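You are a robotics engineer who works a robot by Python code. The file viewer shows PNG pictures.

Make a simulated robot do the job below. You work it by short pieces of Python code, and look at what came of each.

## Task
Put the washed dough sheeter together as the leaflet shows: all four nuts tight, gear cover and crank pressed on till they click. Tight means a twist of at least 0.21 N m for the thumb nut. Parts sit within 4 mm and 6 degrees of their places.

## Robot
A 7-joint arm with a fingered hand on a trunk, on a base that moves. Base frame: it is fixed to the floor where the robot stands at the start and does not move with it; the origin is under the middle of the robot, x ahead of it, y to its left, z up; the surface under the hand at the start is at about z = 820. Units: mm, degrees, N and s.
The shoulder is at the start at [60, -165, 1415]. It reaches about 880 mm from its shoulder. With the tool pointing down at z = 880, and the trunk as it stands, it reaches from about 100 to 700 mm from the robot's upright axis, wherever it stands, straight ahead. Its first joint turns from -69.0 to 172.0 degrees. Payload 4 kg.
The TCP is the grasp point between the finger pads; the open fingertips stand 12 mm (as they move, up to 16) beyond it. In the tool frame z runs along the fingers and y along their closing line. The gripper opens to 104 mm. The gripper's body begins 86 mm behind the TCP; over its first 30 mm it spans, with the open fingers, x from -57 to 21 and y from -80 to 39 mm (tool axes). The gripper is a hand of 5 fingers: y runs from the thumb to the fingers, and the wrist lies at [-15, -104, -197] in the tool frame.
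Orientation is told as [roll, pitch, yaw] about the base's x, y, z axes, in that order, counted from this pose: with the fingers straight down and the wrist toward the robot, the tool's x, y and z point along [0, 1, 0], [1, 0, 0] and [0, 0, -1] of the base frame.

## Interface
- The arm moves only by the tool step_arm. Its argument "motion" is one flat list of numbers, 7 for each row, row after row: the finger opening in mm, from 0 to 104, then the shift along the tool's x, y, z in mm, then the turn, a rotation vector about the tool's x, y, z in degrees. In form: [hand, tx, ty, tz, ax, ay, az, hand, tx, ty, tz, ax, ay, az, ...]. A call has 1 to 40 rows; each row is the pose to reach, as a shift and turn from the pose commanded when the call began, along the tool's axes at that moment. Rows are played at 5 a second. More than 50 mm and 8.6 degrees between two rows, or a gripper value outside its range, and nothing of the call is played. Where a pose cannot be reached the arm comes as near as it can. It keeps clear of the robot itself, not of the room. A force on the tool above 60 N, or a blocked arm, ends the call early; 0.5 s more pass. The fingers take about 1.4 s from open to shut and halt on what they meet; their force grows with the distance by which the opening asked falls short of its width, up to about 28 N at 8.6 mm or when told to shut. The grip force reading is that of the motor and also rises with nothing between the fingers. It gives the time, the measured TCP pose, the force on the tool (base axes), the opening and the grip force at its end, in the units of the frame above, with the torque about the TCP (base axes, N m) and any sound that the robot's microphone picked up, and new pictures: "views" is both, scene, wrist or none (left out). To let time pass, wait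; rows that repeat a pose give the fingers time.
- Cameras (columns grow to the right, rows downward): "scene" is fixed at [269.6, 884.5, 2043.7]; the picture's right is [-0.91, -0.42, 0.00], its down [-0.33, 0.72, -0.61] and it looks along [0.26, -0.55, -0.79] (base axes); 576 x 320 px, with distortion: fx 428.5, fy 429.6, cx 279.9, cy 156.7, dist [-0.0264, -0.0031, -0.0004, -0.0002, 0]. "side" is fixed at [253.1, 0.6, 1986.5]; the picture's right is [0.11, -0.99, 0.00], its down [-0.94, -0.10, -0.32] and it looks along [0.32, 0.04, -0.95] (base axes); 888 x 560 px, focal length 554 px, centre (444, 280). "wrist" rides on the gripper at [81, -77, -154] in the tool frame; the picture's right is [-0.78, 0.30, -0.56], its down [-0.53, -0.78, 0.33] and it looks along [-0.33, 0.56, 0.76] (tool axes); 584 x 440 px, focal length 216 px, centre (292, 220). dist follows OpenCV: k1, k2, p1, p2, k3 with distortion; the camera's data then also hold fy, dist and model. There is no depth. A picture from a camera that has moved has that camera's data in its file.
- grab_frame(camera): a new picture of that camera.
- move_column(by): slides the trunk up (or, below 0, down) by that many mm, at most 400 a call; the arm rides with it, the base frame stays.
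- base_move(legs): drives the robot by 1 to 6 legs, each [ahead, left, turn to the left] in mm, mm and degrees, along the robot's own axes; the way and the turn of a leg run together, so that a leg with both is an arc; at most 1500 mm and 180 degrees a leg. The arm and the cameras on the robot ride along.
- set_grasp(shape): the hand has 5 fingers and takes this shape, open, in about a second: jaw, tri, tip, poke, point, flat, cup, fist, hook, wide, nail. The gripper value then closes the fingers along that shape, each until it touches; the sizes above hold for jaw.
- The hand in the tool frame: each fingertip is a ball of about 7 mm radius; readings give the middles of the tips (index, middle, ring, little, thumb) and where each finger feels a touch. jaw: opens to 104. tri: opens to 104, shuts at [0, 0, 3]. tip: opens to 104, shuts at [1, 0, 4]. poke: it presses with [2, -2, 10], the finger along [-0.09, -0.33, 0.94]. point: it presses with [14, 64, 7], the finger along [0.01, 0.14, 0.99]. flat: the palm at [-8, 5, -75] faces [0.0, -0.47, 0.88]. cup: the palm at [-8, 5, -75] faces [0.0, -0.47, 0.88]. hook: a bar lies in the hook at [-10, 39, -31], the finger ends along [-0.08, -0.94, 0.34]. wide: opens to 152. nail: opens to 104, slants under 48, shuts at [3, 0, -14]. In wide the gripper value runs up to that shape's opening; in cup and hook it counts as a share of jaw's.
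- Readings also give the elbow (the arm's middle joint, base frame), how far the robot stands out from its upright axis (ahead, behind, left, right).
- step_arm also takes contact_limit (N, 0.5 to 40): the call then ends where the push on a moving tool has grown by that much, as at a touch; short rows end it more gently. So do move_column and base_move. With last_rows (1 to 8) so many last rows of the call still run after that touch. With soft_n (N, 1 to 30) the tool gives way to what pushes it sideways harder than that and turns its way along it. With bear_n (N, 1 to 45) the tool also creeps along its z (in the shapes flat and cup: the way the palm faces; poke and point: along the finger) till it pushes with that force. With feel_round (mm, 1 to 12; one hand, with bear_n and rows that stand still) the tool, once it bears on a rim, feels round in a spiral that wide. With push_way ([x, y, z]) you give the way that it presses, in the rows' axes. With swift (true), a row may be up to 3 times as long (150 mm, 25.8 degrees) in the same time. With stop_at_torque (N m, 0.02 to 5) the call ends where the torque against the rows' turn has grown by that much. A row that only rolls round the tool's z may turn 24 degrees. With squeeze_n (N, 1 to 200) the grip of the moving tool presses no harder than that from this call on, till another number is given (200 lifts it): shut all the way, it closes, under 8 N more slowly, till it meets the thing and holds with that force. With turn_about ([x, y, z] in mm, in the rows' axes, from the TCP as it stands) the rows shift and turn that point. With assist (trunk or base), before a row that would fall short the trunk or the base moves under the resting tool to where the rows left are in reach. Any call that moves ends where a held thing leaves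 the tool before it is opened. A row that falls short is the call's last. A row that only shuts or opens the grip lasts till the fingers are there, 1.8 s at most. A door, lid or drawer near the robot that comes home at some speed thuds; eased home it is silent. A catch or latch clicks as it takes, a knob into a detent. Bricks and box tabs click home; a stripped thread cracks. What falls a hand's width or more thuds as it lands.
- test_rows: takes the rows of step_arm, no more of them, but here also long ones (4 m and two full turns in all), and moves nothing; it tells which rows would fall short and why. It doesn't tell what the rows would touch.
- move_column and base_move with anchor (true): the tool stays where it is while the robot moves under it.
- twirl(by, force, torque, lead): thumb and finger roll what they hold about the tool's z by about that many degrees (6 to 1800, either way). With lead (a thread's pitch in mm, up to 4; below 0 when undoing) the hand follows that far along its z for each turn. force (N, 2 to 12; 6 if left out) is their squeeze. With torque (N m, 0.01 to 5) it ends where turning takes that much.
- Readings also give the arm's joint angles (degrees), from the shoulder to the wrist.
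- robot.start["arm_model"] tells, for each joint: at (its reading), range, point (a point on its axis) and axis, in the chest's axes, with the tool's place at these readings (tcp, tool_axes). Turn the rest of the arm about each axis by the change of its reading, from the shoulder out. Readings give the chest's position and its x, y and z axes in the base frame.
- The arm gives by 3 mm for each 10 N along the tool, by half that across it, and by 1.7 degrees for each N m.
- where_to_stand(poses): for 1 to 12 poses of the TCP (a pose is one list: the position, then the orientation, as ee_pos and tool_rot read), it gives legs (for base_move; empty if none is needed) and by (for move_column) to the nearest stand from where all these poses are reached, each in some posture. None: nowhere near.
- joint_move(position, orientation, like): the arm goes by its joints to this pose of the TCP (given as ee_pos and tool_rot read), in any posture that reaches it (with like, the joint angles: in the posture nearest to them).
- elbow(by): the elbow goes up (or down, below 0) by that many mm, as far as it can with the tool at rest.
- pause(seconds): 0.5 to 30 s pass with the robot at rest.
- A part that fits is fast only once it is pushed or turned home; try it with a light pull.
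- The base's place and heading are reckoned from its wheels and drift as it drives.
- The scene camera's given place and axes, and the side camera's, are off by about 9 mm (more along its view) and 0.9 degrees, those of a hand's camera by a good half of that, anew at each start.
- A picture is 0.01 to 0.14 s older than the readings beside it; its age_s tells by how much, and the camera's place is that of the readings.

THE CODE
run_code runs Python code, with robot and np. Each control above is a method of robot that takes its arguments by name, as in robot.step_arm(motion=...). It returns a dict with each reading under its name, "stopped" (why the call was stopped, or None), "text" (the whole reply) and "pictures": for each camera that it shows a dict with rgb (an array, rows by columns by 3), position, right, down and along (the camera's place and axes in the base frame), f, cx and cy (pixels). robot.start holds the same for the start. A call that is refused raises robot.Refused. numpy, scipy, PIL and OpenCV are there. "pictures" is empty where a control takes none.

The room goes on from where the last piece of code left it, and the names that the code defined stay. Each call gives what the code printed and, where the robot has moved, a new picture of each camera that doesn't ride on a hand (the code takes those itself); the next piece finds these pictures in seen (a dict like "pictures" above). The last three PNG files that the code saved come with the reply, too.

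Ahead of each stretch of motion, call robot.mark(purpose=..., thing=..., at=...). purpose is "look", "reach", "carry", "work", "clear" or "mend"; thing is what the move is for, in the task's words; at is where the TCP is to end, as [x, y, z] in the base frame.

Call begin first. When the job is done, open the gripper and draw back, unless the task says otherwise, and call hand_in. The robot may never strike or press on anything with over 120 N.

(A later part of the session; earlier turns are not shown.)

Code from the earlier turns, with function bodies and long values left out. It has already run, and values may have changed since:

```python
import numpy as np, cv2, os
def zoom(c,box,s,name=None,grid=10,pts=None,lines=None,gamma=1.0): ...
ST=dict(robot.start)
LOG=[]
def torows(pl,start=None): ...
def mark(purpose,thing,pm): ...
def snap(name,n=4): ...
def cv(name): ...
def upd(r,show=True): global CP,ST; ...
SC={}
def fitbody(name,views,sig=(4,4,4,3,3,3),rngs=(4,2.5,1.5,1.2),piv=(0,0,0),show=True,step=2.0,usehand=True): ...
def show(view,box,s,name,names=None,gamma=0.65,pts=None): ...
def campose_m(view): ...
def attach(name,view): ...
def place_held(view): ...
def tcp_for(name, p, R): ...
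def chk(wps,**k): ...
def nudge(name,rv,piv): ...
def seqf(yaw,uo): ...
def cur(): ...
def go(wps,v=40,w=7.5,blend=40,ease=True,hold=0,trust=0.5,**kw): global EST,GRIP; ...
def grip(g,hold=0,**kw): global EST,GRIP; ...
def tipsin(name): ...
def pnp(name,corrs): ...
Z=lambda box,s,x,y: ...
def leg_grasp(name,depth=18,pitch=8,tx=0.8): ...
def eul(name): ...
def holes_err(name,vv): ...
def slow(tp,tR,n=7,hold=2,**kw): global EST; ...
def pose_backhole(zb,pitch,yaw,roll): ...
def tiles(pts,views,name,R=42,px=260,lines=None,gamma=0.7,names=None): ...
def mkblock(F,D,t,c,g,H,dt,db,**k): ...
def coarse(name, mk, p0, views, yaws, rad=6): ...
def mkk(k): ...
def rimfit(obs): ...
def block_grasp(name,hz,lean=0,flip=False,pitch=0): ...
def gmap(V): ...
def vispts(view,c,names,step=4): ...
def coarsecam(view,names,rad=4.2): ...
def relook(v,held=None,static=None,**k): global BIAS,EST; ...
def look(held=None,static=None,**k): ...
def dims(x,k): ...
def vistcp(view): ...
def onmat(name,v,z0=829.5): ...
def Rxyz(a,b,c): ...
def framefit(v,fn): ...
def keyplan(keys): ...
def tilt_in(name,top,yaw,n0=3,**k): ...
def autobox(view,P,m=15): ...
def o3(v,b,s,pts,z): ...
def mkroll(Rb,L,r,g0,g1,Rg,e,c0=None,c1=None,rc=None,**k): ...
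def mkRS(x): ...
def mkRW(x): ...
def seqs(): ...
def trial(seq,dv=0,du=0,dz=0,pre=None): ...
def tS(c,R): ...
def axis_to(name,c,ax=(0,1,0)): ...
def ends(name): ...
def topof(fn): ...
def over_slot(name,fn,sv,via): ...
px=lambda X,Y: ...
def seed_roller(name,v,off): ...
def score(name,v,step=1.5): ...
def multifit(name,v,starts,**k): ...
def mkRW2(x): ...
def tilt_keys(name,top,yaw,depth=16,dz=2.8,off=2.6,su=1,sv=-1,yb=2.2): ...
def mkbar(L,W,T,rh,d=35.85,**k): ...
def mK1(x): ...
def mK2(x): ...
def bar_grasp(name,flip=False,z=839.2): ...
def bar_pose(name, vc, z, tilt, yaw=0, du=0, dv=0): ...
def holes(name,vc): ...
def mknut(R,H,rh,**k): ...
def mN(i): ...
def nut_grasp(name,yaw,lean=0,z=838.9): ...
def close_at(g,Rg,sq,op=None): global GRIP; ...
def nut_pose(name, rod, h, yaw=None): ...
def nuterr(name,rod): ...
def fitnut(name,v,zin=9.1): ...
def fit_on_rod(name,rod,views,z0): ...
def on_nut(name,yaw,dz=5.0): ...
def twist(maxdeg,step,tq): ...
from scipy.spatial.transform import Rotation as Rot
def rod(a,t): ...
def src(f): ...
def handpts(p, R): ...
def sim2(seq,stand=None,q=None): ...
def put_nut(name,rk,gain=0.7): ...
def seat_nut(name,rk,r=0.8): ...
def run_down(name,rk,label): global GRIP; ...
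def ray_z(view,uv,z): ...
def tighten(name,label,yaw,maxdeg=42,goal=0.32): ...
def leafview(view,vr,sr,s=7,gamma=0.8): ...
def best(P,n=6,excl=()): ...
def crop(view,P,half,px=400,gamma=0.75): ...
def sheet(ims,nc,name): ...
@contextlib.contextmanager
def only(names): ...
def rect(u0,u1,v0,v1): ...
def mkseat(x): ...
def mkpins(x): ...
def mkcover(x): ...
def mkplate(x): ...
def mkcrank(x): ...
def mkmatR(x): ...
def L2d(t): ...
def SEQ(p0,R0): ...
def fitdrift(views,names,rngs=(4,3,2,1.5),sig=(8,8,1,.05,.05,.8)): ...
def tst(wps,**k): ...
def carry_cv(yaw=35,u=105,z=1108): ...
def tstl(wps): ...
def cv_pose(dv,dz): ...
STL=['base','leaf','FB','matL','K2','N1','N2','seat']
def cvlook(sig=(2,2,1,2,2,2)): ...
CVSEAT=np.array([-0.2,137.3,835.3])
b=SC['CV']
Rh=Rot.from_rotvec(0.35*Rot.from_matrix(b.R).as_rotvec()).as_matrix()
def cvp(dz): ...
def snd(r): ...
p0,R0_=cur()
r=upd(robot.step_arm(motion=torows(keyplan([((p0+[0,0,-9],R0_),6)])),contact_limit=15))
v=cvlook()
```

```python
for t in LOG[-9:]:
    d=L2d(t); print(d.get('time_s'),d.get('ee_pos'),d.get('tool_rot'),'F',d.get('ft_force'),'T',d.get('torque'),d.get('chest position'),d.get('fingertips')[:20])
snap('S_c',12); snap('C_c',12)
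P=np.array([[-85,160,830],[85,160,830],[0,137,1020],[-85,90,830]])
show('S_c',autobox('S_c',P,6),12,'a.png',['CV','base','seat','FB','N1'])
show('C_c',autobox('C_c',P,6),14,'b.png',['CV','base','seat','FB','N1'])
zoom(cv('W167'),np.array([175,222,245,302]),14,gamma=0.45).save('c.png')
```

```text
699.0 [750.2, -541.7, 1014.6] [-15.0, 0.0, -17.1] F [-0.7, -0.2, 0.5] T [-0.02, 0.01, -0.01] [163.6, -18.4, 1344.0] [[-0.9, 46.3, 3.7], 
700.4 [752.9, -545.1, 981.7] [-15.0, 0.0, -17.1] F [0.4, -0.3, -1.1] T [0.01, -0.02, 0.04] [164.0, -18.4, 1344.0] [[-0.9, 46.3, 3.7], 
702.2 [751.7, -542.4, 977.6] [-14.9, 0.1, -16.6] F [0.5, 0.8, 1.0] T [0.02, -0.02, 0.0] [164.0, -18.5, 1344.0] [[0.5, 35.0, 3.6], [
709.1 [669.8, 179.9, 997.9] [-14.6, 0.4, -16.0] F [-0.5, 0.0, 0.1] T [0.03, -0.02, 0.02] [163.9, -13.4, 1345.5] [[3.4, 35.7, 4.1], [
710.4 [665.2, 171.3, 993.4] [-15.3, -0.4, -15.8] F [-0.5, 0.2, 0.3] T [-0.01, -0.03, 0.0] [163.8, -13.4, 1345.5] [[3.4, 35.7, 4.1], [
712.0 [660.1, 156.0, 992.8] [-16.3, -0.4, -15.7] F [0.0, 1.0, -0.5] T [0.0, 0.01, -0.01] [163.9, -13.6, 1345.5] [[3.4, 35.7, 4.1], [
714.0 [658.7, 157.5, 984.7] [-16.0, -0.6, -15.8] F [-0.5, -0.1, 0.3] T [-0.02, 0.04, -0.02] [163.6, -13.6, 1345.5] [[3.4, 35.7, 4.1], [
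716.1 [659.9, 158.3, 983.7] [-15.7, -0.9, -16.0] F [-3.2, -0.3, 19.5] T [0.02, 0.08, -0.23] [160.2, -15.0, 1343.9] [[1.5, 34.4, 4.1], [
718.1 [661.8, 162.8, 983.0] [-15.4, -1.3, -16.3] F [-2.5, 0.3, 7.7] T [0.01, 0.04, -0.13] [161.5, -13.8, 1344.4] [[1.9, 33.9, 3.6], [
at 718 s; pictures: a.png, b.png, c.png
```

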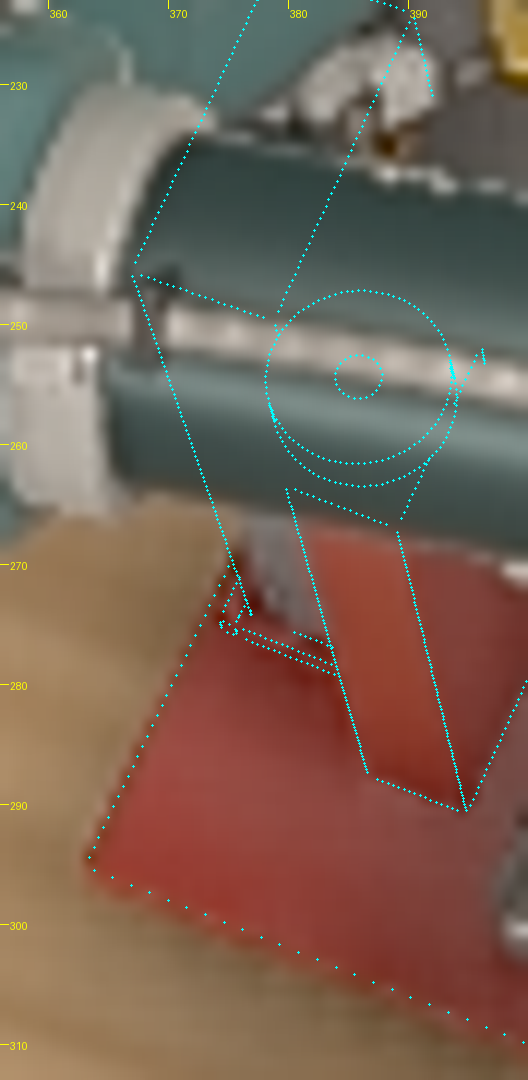

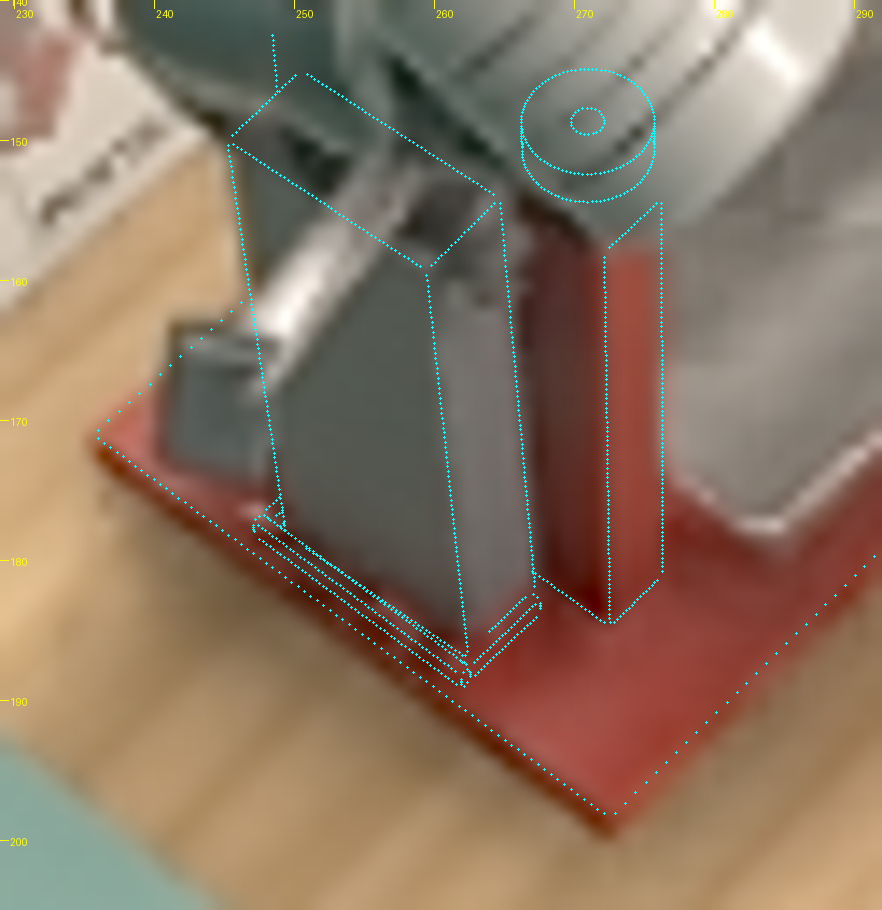

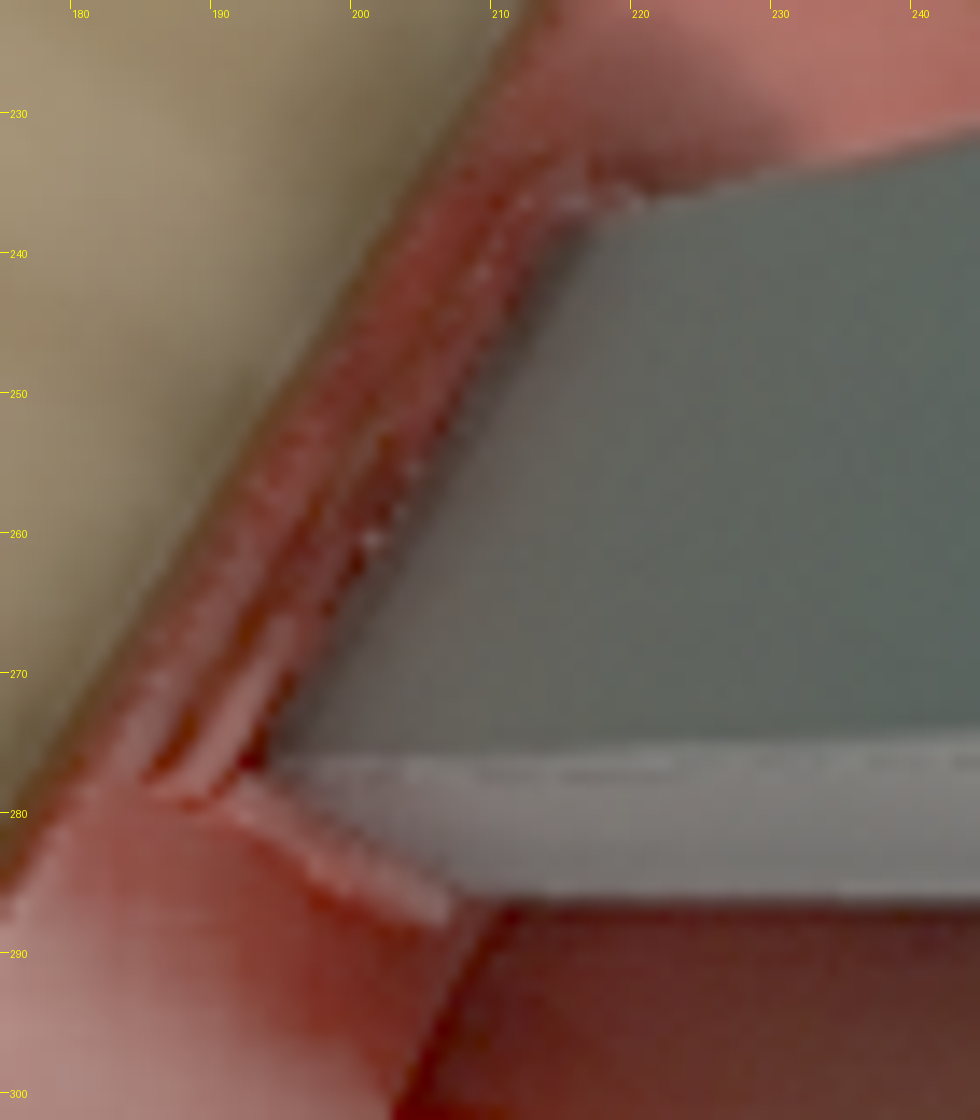

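```python
print(best([160,-110,868],25))
ims=[leafview(k,(-185,-85),(10,80),8) for k in ('W144','W87','W86','W65')]
sheet(ims,2,'a.png')
ims=[leafview(k,(-185,-85),(10,80),8) for k in ('W38','W1','W5','W4')]
sheet(ims,2,'b.png')
```

```text
[(0.99, 'W90', [-85, -312, 1052]), (0.79, 'W65', [-158, -311, 1068]), (0.65, 'W140', [-10, -219, 1187]), (0.64, 'W139', [-8, -219, 1189]), (0.64, 'W138', [-10, -218, 1194]), (0.61, 'W1', [-75, -348, 1190]), (0.59, 'W87', [-147, -209, 1102]), (0.59, 'W86', [-130, -215, 1128]), (0.57, 'W55', [-135, -189, 1133]), (0.56, 'W85', [-108, -182, 1179]), (0.46, 'W37', [-24, -31, 1297]), (0.44, 'W36', [-24, -32, 1322]), (0.44, 'W35', [-25, -34, 1319]), (0.44, 'W34', [-24, -31, 1324]), (0.44, 'W0', [-232, -451, 1264]), (0.43, 'W33', [-26, -32, 1334])]
at 718 s; pictures: a.png, b.png
```

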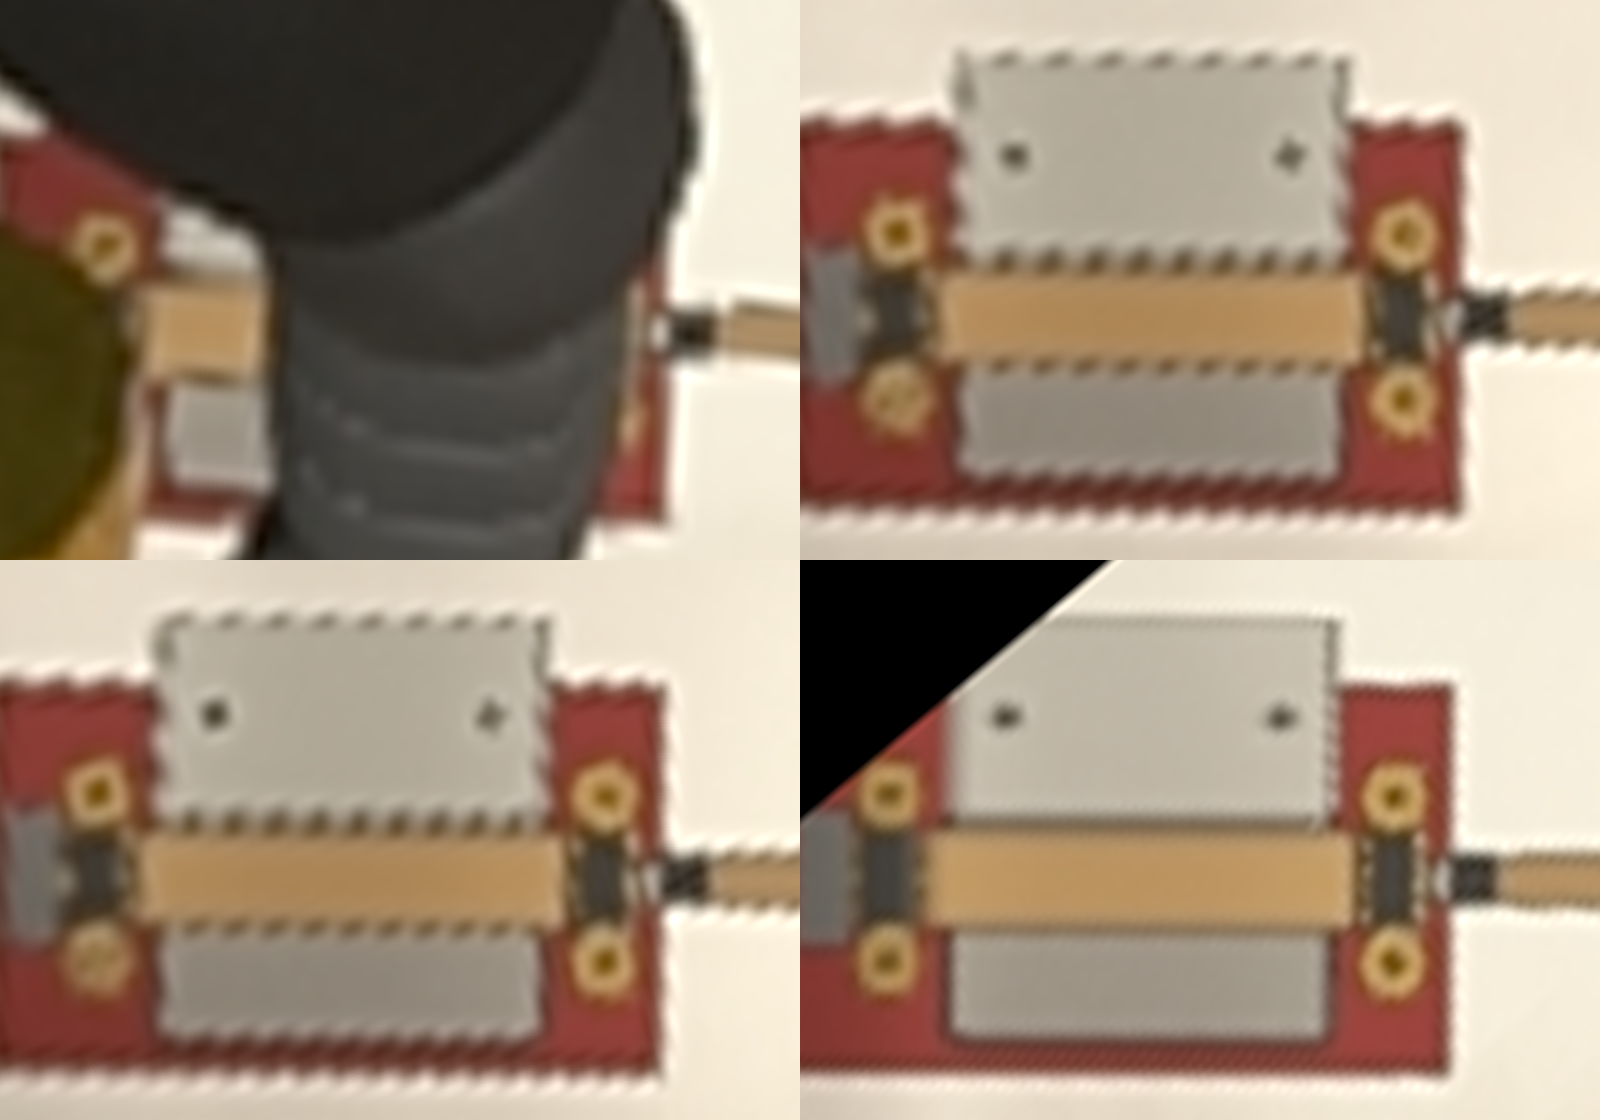

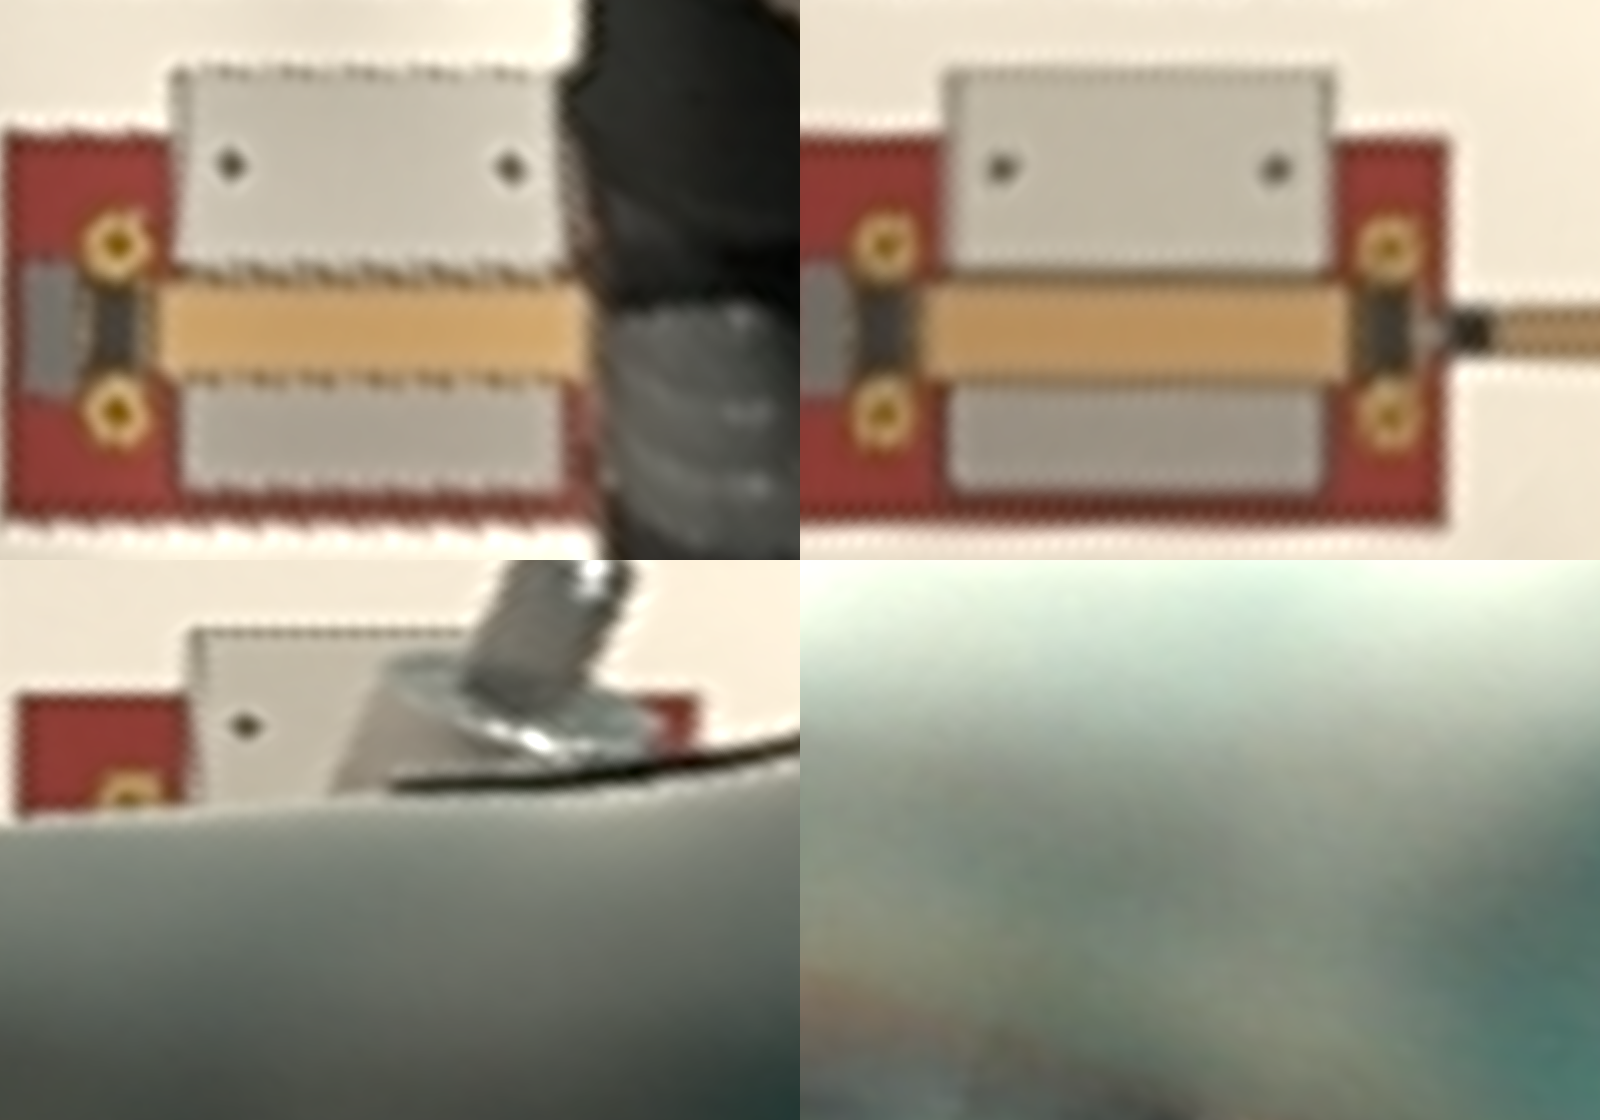

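```python
CVSEAT=np.array([-0.25,137.6,835.3])
b=SC['CV']
def cvp(dz,R=np.eye(3),off=(0,0)): return tcp_for('CV',CVSEAT+[off[0],off[1],dz],R)
mark('mend','gear cover: light pull, lift clear and press home again',cvp(35)[0])
p0,R0_=cur(); tp,tR=cvp(35)
k1=(np.r_[tp[:2],p0[2]+4],R0_)
r=upd(robot.step_arm(motion=torows(keyplan([(k1,3),((tp,tR),7),((tp,tR),2)])),contact_limit=14)); print(snd(r))
v=cvlook()
show(v,np.array([160,200,350,340]),7,'a.png',['CV']+STL)
```

```text
t 720.3 stop stopped in row 8: the force on the tool changed by as much as was asked; the commanded pose now lies on the row's line, as far along as the tool got | M [ -0.5 137.4 992.7] [-14.9  -1.   -0.6] F [ 1.   1.3 -7.5] T [0.   0.21 0.01] gap 46.7 gf 27.7 q [  65  -12  -90   73   28 -108   91] elb [ -65 -144 1206] {'touch': [[0.8, 31.4, 3.7], None, None, None, [-0.3, -28.0, 3.2]], 'stopped in row 8': "the force on the tool changed by as much as was asked; the commanded pose now lies on the row's line, as far along as the tool got"}
[]
W169 cam [ 0.55  4.74 -1.3  -0.28  0.05  0.13] n 397 med 0.2
  vis TCP [ -0.3 137.  991.6] [-14.87, -1.07, -0.28] vis-read [-1.7 -1.  -1. ]
CV p [ -1.18 138.68 844.36] rpy [0.97 0.64 0.35] n 175 med 0.15 sd [0.53 0.67 0.74 0.21 0.21 0.45]
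 bottom [-0.9  1.1  9.1] top [  0.8  -1.6 165.9] [1.6, 34.0, 4.0] [0.3, -32.9, 2.9]
at 720 s; pictures: scene, side, a.png
```

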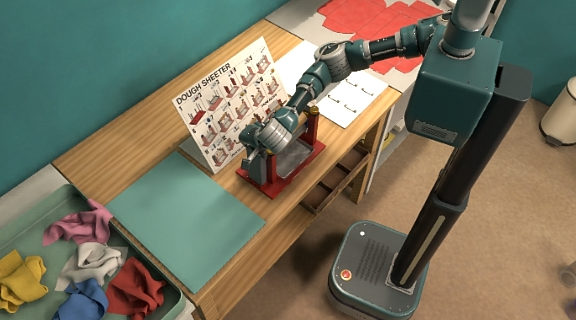

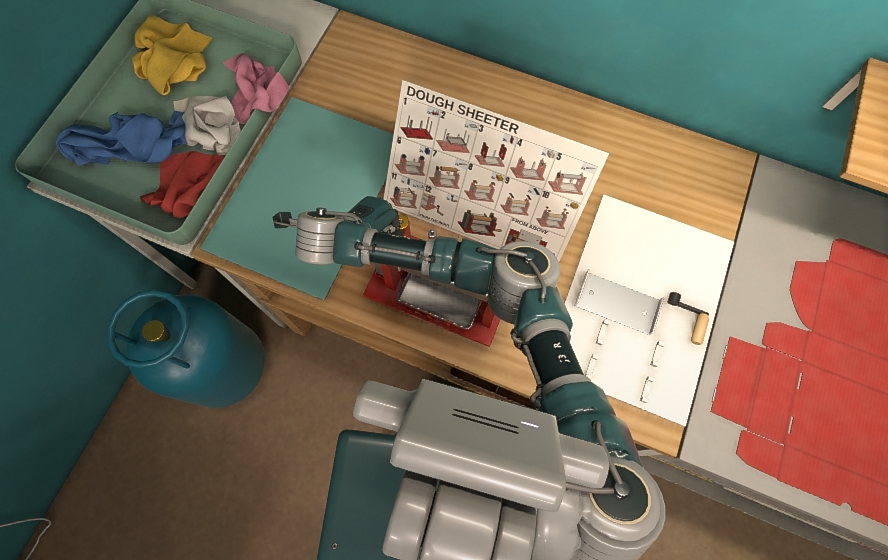

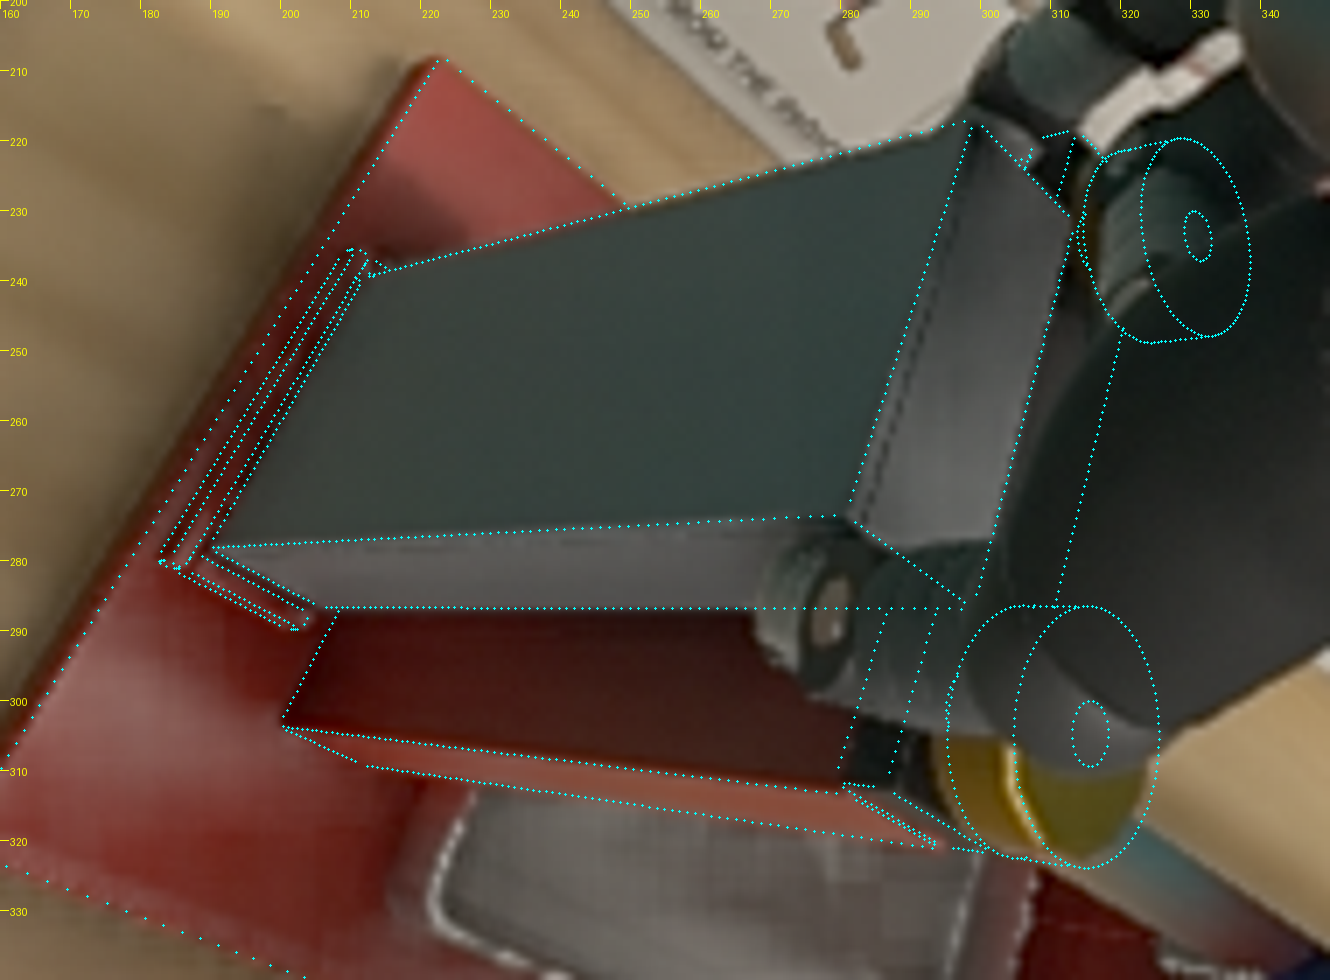

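```python
p0,R0_=cur(); tp,tR=cvp(35,off=(0,1.5))
k1=(p0+[-0.5,3.5,-2.5],R0_); k2=(p0+[-0.5,3.8,4],R0_)
r=upd(robot.step_arm(motion=torows(keyplan([(k1,2),(k2,2),((tp,tR),6),((tp,tR),2)])),contact_limit=14)); print(snd(r))
v=cvlook()
show(v,np.array([160,200,350,340]),7,'a.png',['CV']+STL)
```

```text
t 722.8 stop None | M [  -0.1  140.8 1018. ] [-15.7  -2.3  -1.6] F [-0.4  0.7  0.3] T [-0.    0.11 -0.02] gap 46.8 gf 27.9 q [  67  -13  -88   73   29 -111   91] elb [ -69 -135 1217] {'mean force': [-0.61, 0.59, -0.87], 'touch': [[-0.5, 30.3, 4.3], None, None, None, [-1.4, -27.7, 2.5]]}
[]
W170 cam [-0.47  5.13 -2.07 -0.34 -0.01  0.16] n 424 med 0.21
  vis TCP [  -0.5  140.8 1017.9] [-15.77, -2.43, -1.21] vis-read [-2.1 -0.8 -0.6]
CV p [  3.48 135.95 870.36] rpy [-1.09 -1.16 -0.86] n 174 med 0.12 sd [0.52 0.68 0.75 0.19 0.2  0.42]
 bottom [ 3.7 -1.7 35.1] top [  0.6   1.4 191.9] [0.5, 33.9, 3.1] [-1.0, -33.4, 2.6]
at 723 s; pictures: scene, side, a.png
```

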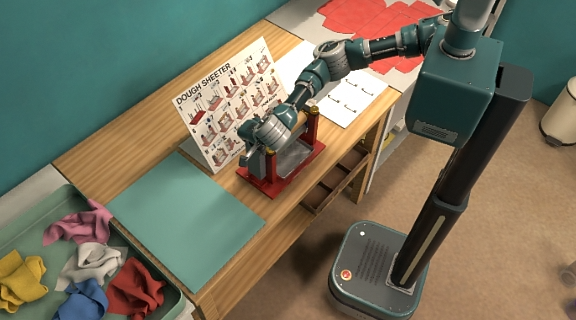

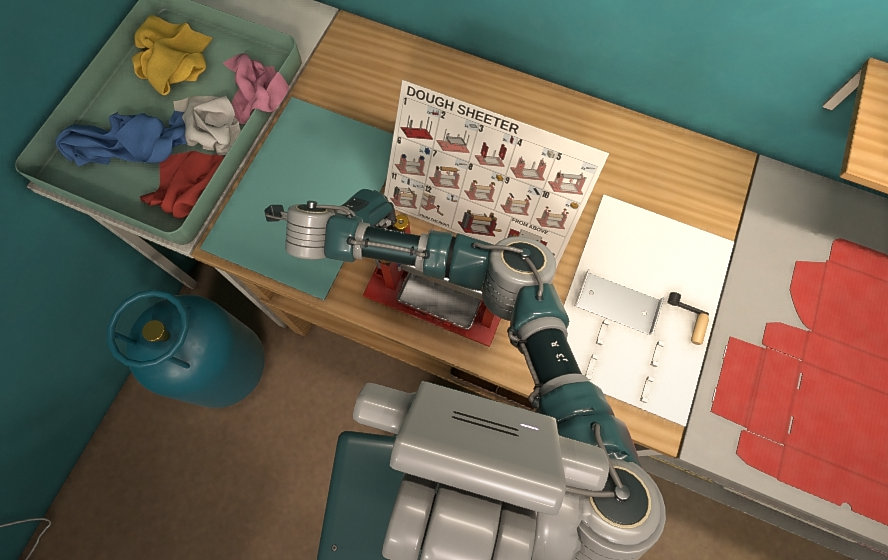

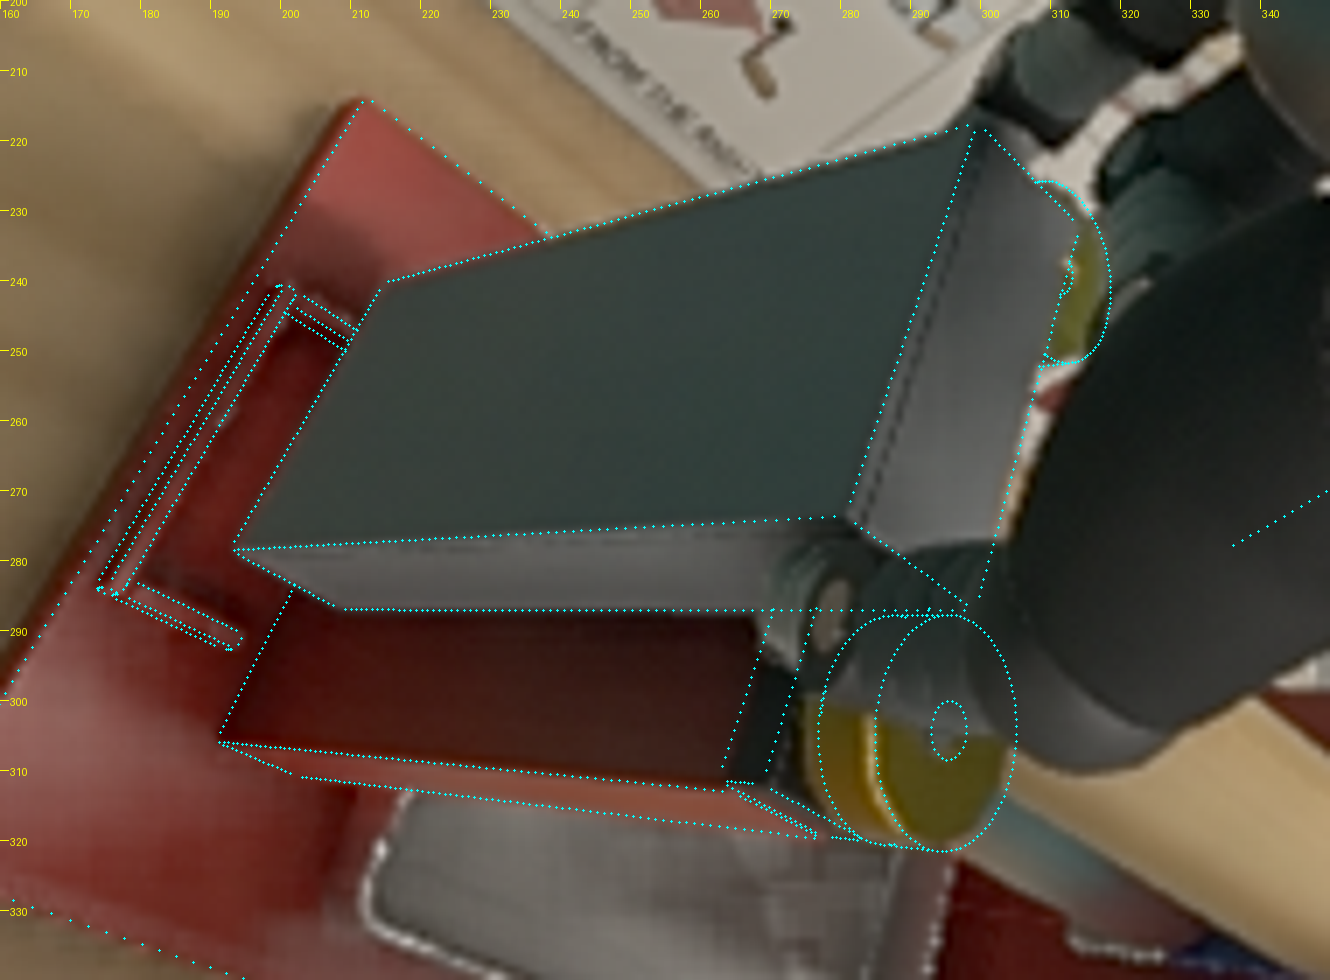

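```python
fitbody('N1',['W170','W169','W163'],sig=(2,2,.3,.1,.1,.1),rngs=(3,2,1.5),step=1.0)
STL=['base','leaf','FB','matL','K2','seat']
def cv_step(dz,off=(0,0),gain=0.75):
    b=SC['CV']; Rh=Rot.from_rotvec((1-gain)*Rot.from_matrix(b.R).as_rotvec()).as_matrix()
    return tcp_for('CV',CVSEAT+[off[0],off[1],dz],Rh)
tp,tR=cv_step(21,off=(0.3,0.2))
slow(tp,tR,n=4,hold=2,contact_limit=6)
v=cvlook()
show(v,np.array([160,200,350,340]),7,'a.png',['CV']+STL)
```

```text
N1 p [ -37.46  111.41 1001.26] rpy [ 0.01 -0.01  0.  ] n 106 med 0.21 sd [0.16 0.51 0.33 0.1  0.1  0.1 ]
t 724.2 stop None | M [  -1.5  139.6 1004.7] [-14.9  -1.8  -0.6] F [ 0.1 -0.3 -0.3] T [-0.03  0.    0.02] gap 46.6 gf 27.7 q [  65  -13  -88   74   28 -109   91] elb [ -68 -140 1210] {'mean force': [0.6, -0.12, -1.06], 'touch': [[-0.1, 30.7, 4.1], None, None, None, [0.3, -28.0, 2.8]]}
W171 cam [-1.13  3.87 -1.25 -0.31  0.01  0.18] n 391 med 0.22
  vis TCP [  -1.7  140.5 1004. ] [-14.86, -1.81, -0.33] vis-read [-2.1  0.1 -1.2]
CV p [  2.01 138.98 856.88] rpy [-0.1  -1.19 -0.97] n 173 med 0.12 sd [0.51 0.64 0.72 0.19 0.2  0.42]
 bottom [ 2.3  1.4 21.6] top [ -1.    1.7 178.4] [0.5, 33.9, 3.1] [-0.5, -33.3, 2.6]
at 724 s; pictures: scene, side, a.png
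```

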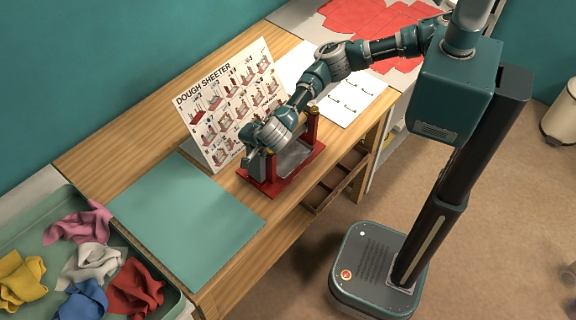

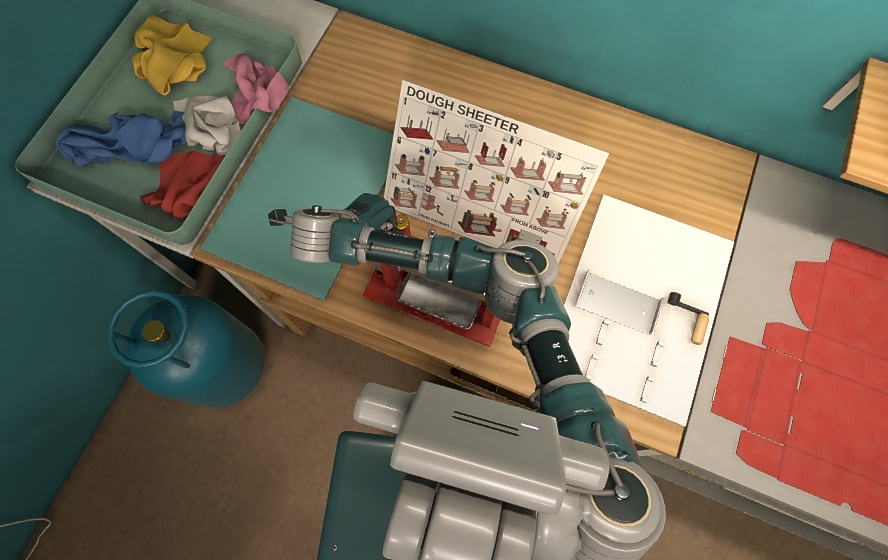

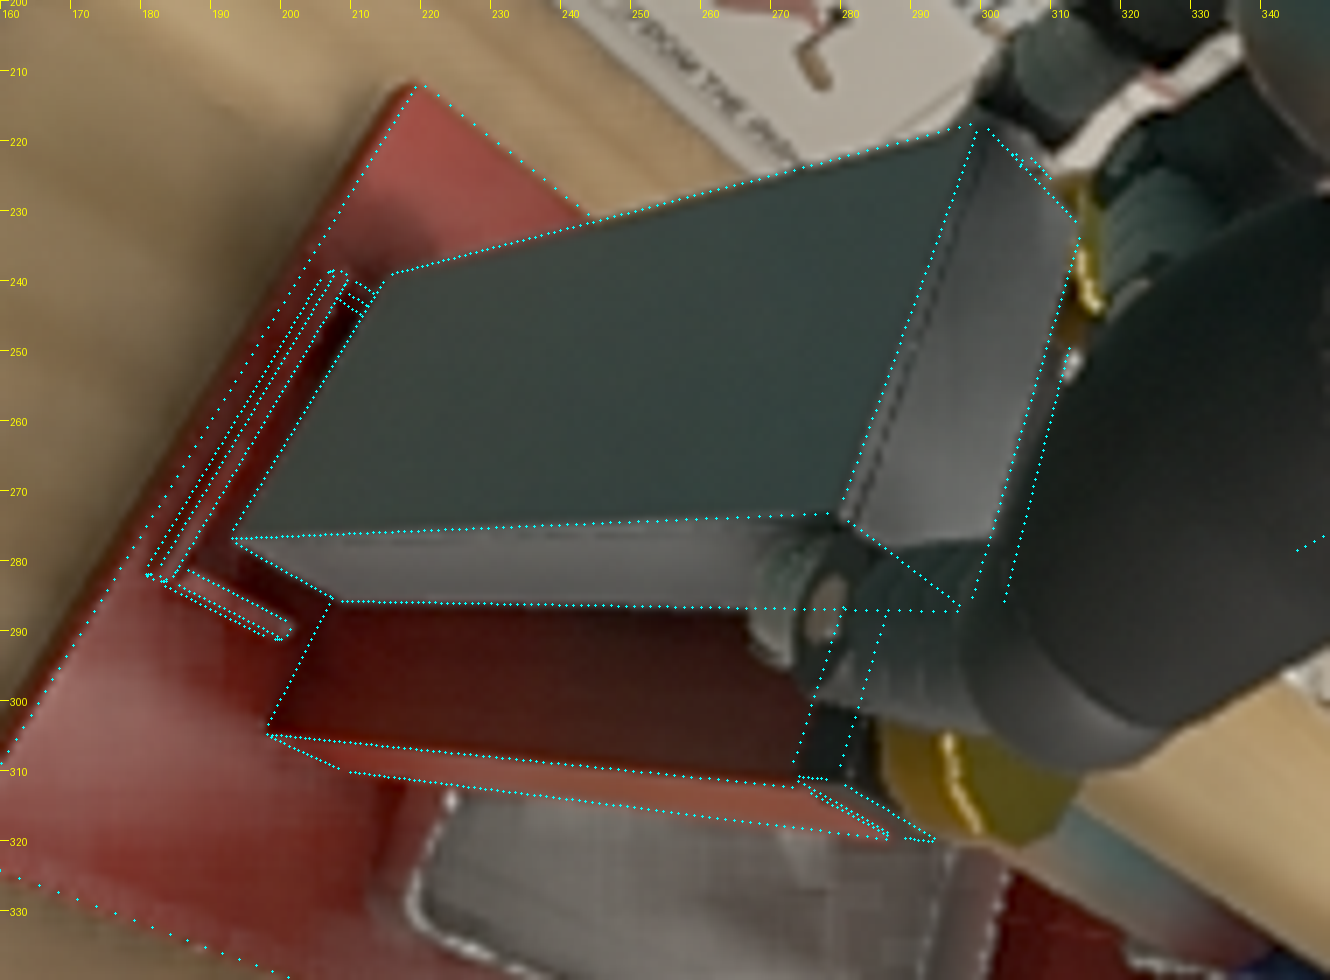

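```python
tp,tR=cv_step(13,off=(0.2,0.5),gain=0.9)
slow(tp,tR,n=3,hold=2,contact_limit=6)
v=cvlook()
show(v,np.array([160,200,350,340]),7,'a.png',['CV']+STL)
```

```text
t 725.5 stop None | M [ -2.2 139.4 997.4] [-14.8  -0.6  -0. ] F [-0.1  0.6 -0.3] T [-0.02  0.01  0.01] gap 46.6 gf 28.8 q [  65  -12  -88   73   28 -108   90] elb [ -63 -141 1206] {'mean force': [0.31, 0.13, -0.52], 'touch': [[0.2, 31.1, 4.1], None, None, None, [0.1, -28.1, 3.2]]}
W172 cam [-0.42  3.37  0.36 -0.18 -0.03  0.04] n 374 med 0.19
  vis TCP [ -1.2 139.1 997.7] [-14.8, -0.61, 0.19] vis-read [-1.1 -0.6 -0.7]
CV p [ -0.53 137.93 850.78] rpy [-0.09 -0.08 -0.61] n 174 med 0.13 sd [0.46 0.58 0.65 0.18 0.19 0.41]
 bottom [-0.3  0.3 15.5] top [ -0.5   0.6 172.3] [0.5, 33.9, 3.1] [-0.5, -33.3, 2.6]
at 725 s; pictures: scene, side, a.png
```

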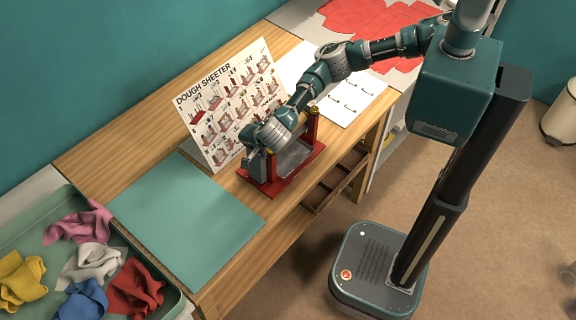

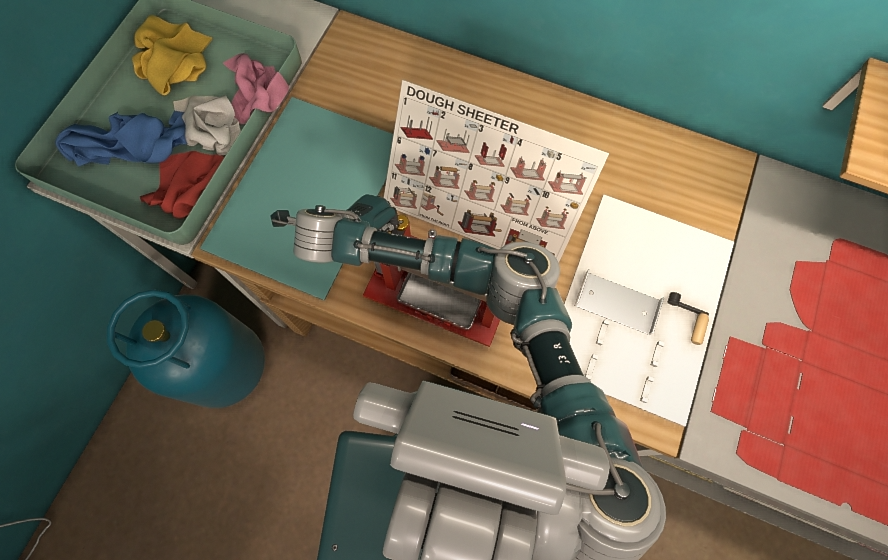

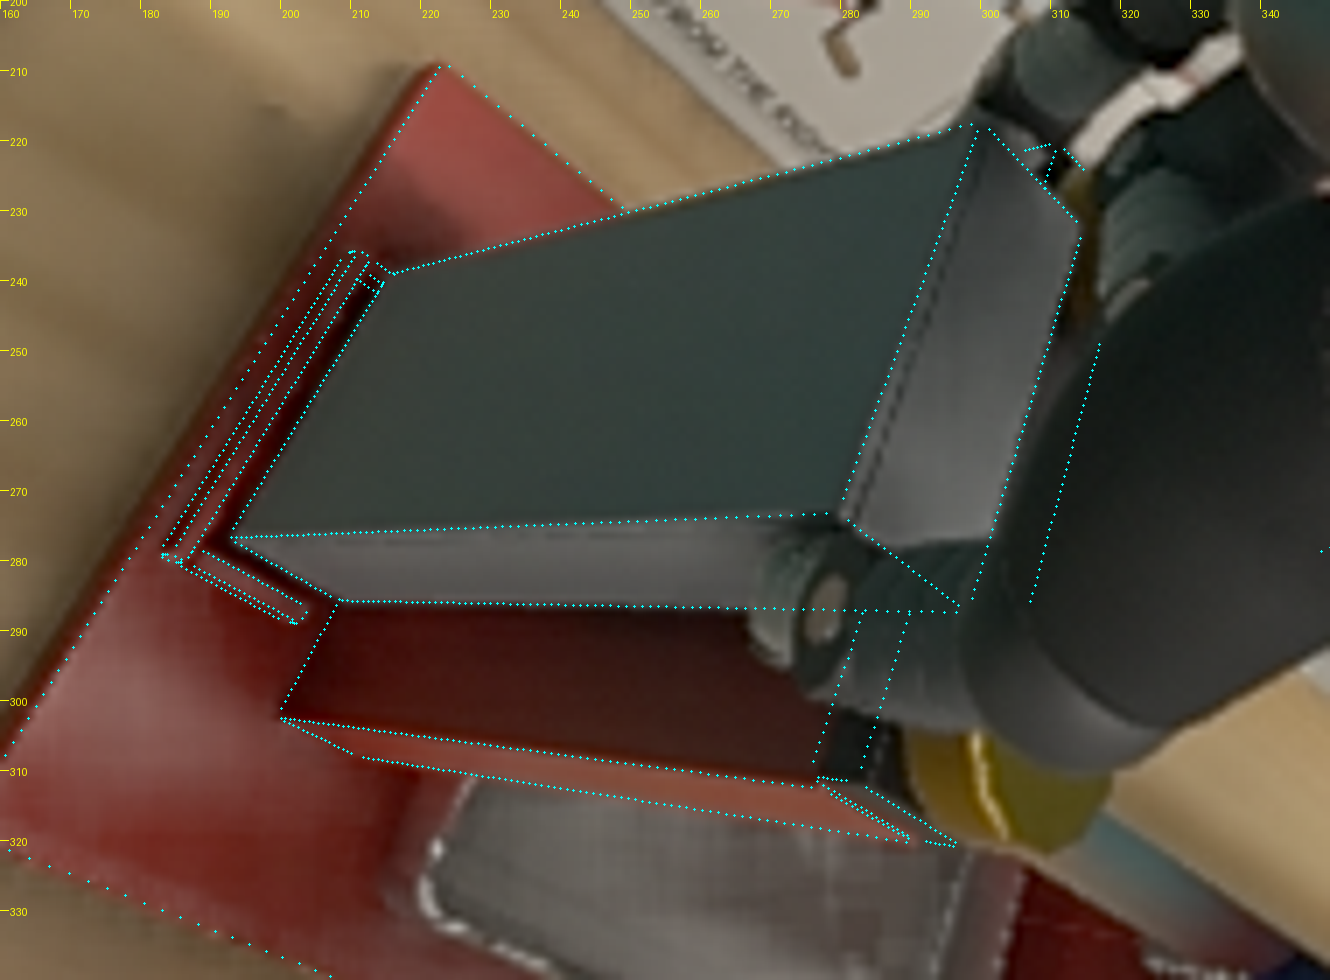

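```python
p0,R0_=cur(); mark('work','press the gear cover till it clicks',p0-[0,0,15])
r=upd(robot.step_arm(motion=torows(keyplan([((p0+[0.2,0,-20],R0_),8)])),contact_limit=5)); print(snd(r))
v=cvlook()
show(v,np.array([160,200,350,340]),7,'a.png',['CV']+STL)
print(ST['ee_pos'])
```

```text
t 727.5 stop stopped in row 7: the force on the tool changed by as much as was asked; the commanded pose now lies on the row's line, as far along as the tool got | M [ -0.9 140.5 984.1] [-14.8  -0.3   0.4] F [-0.7  0.2 -1.7] T [0.02 0.1  0.  ] gap 42.8 gf 28.1 q [  64  -12  -89   72   27 -106   90] elb [ -73 -144 1199] {'touch': [[-0.4, 30.4, 3.0], None, None, None, [-0.4, -28.7, 2.6]], 'heard': 'snap', 'stopped in row 7': "the force on the tool changed by as much as was asked; the commanded pose now lies on the row's line, as far along as the tool got"}
[]
W173 cam [-0.28  4.49 -0.99 -0.24  0.03  0.15] n 357 med 0.2
  vis TCP [ -1.4 140.  984.2] [-14.86, -0.32, 0.69] vis-read [-2.  -0.9 -0.7]
CV p [ -1.92 139.56 837.51] rpy [ 0.32  0.24 -1.23] n 136 med 0.13 sd [0.52 0.6  0.66 0.38 0.25 0.47]
 bottom [-1.7  2.   2.2] top [ -1.    1.1 159.1] [-0.5, 31.9, 4.0] [-0.1, -31.1, 2.8]
[661.2, 161.2, 984.8]
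at 727 s; pictures: scene, side, a.png
```

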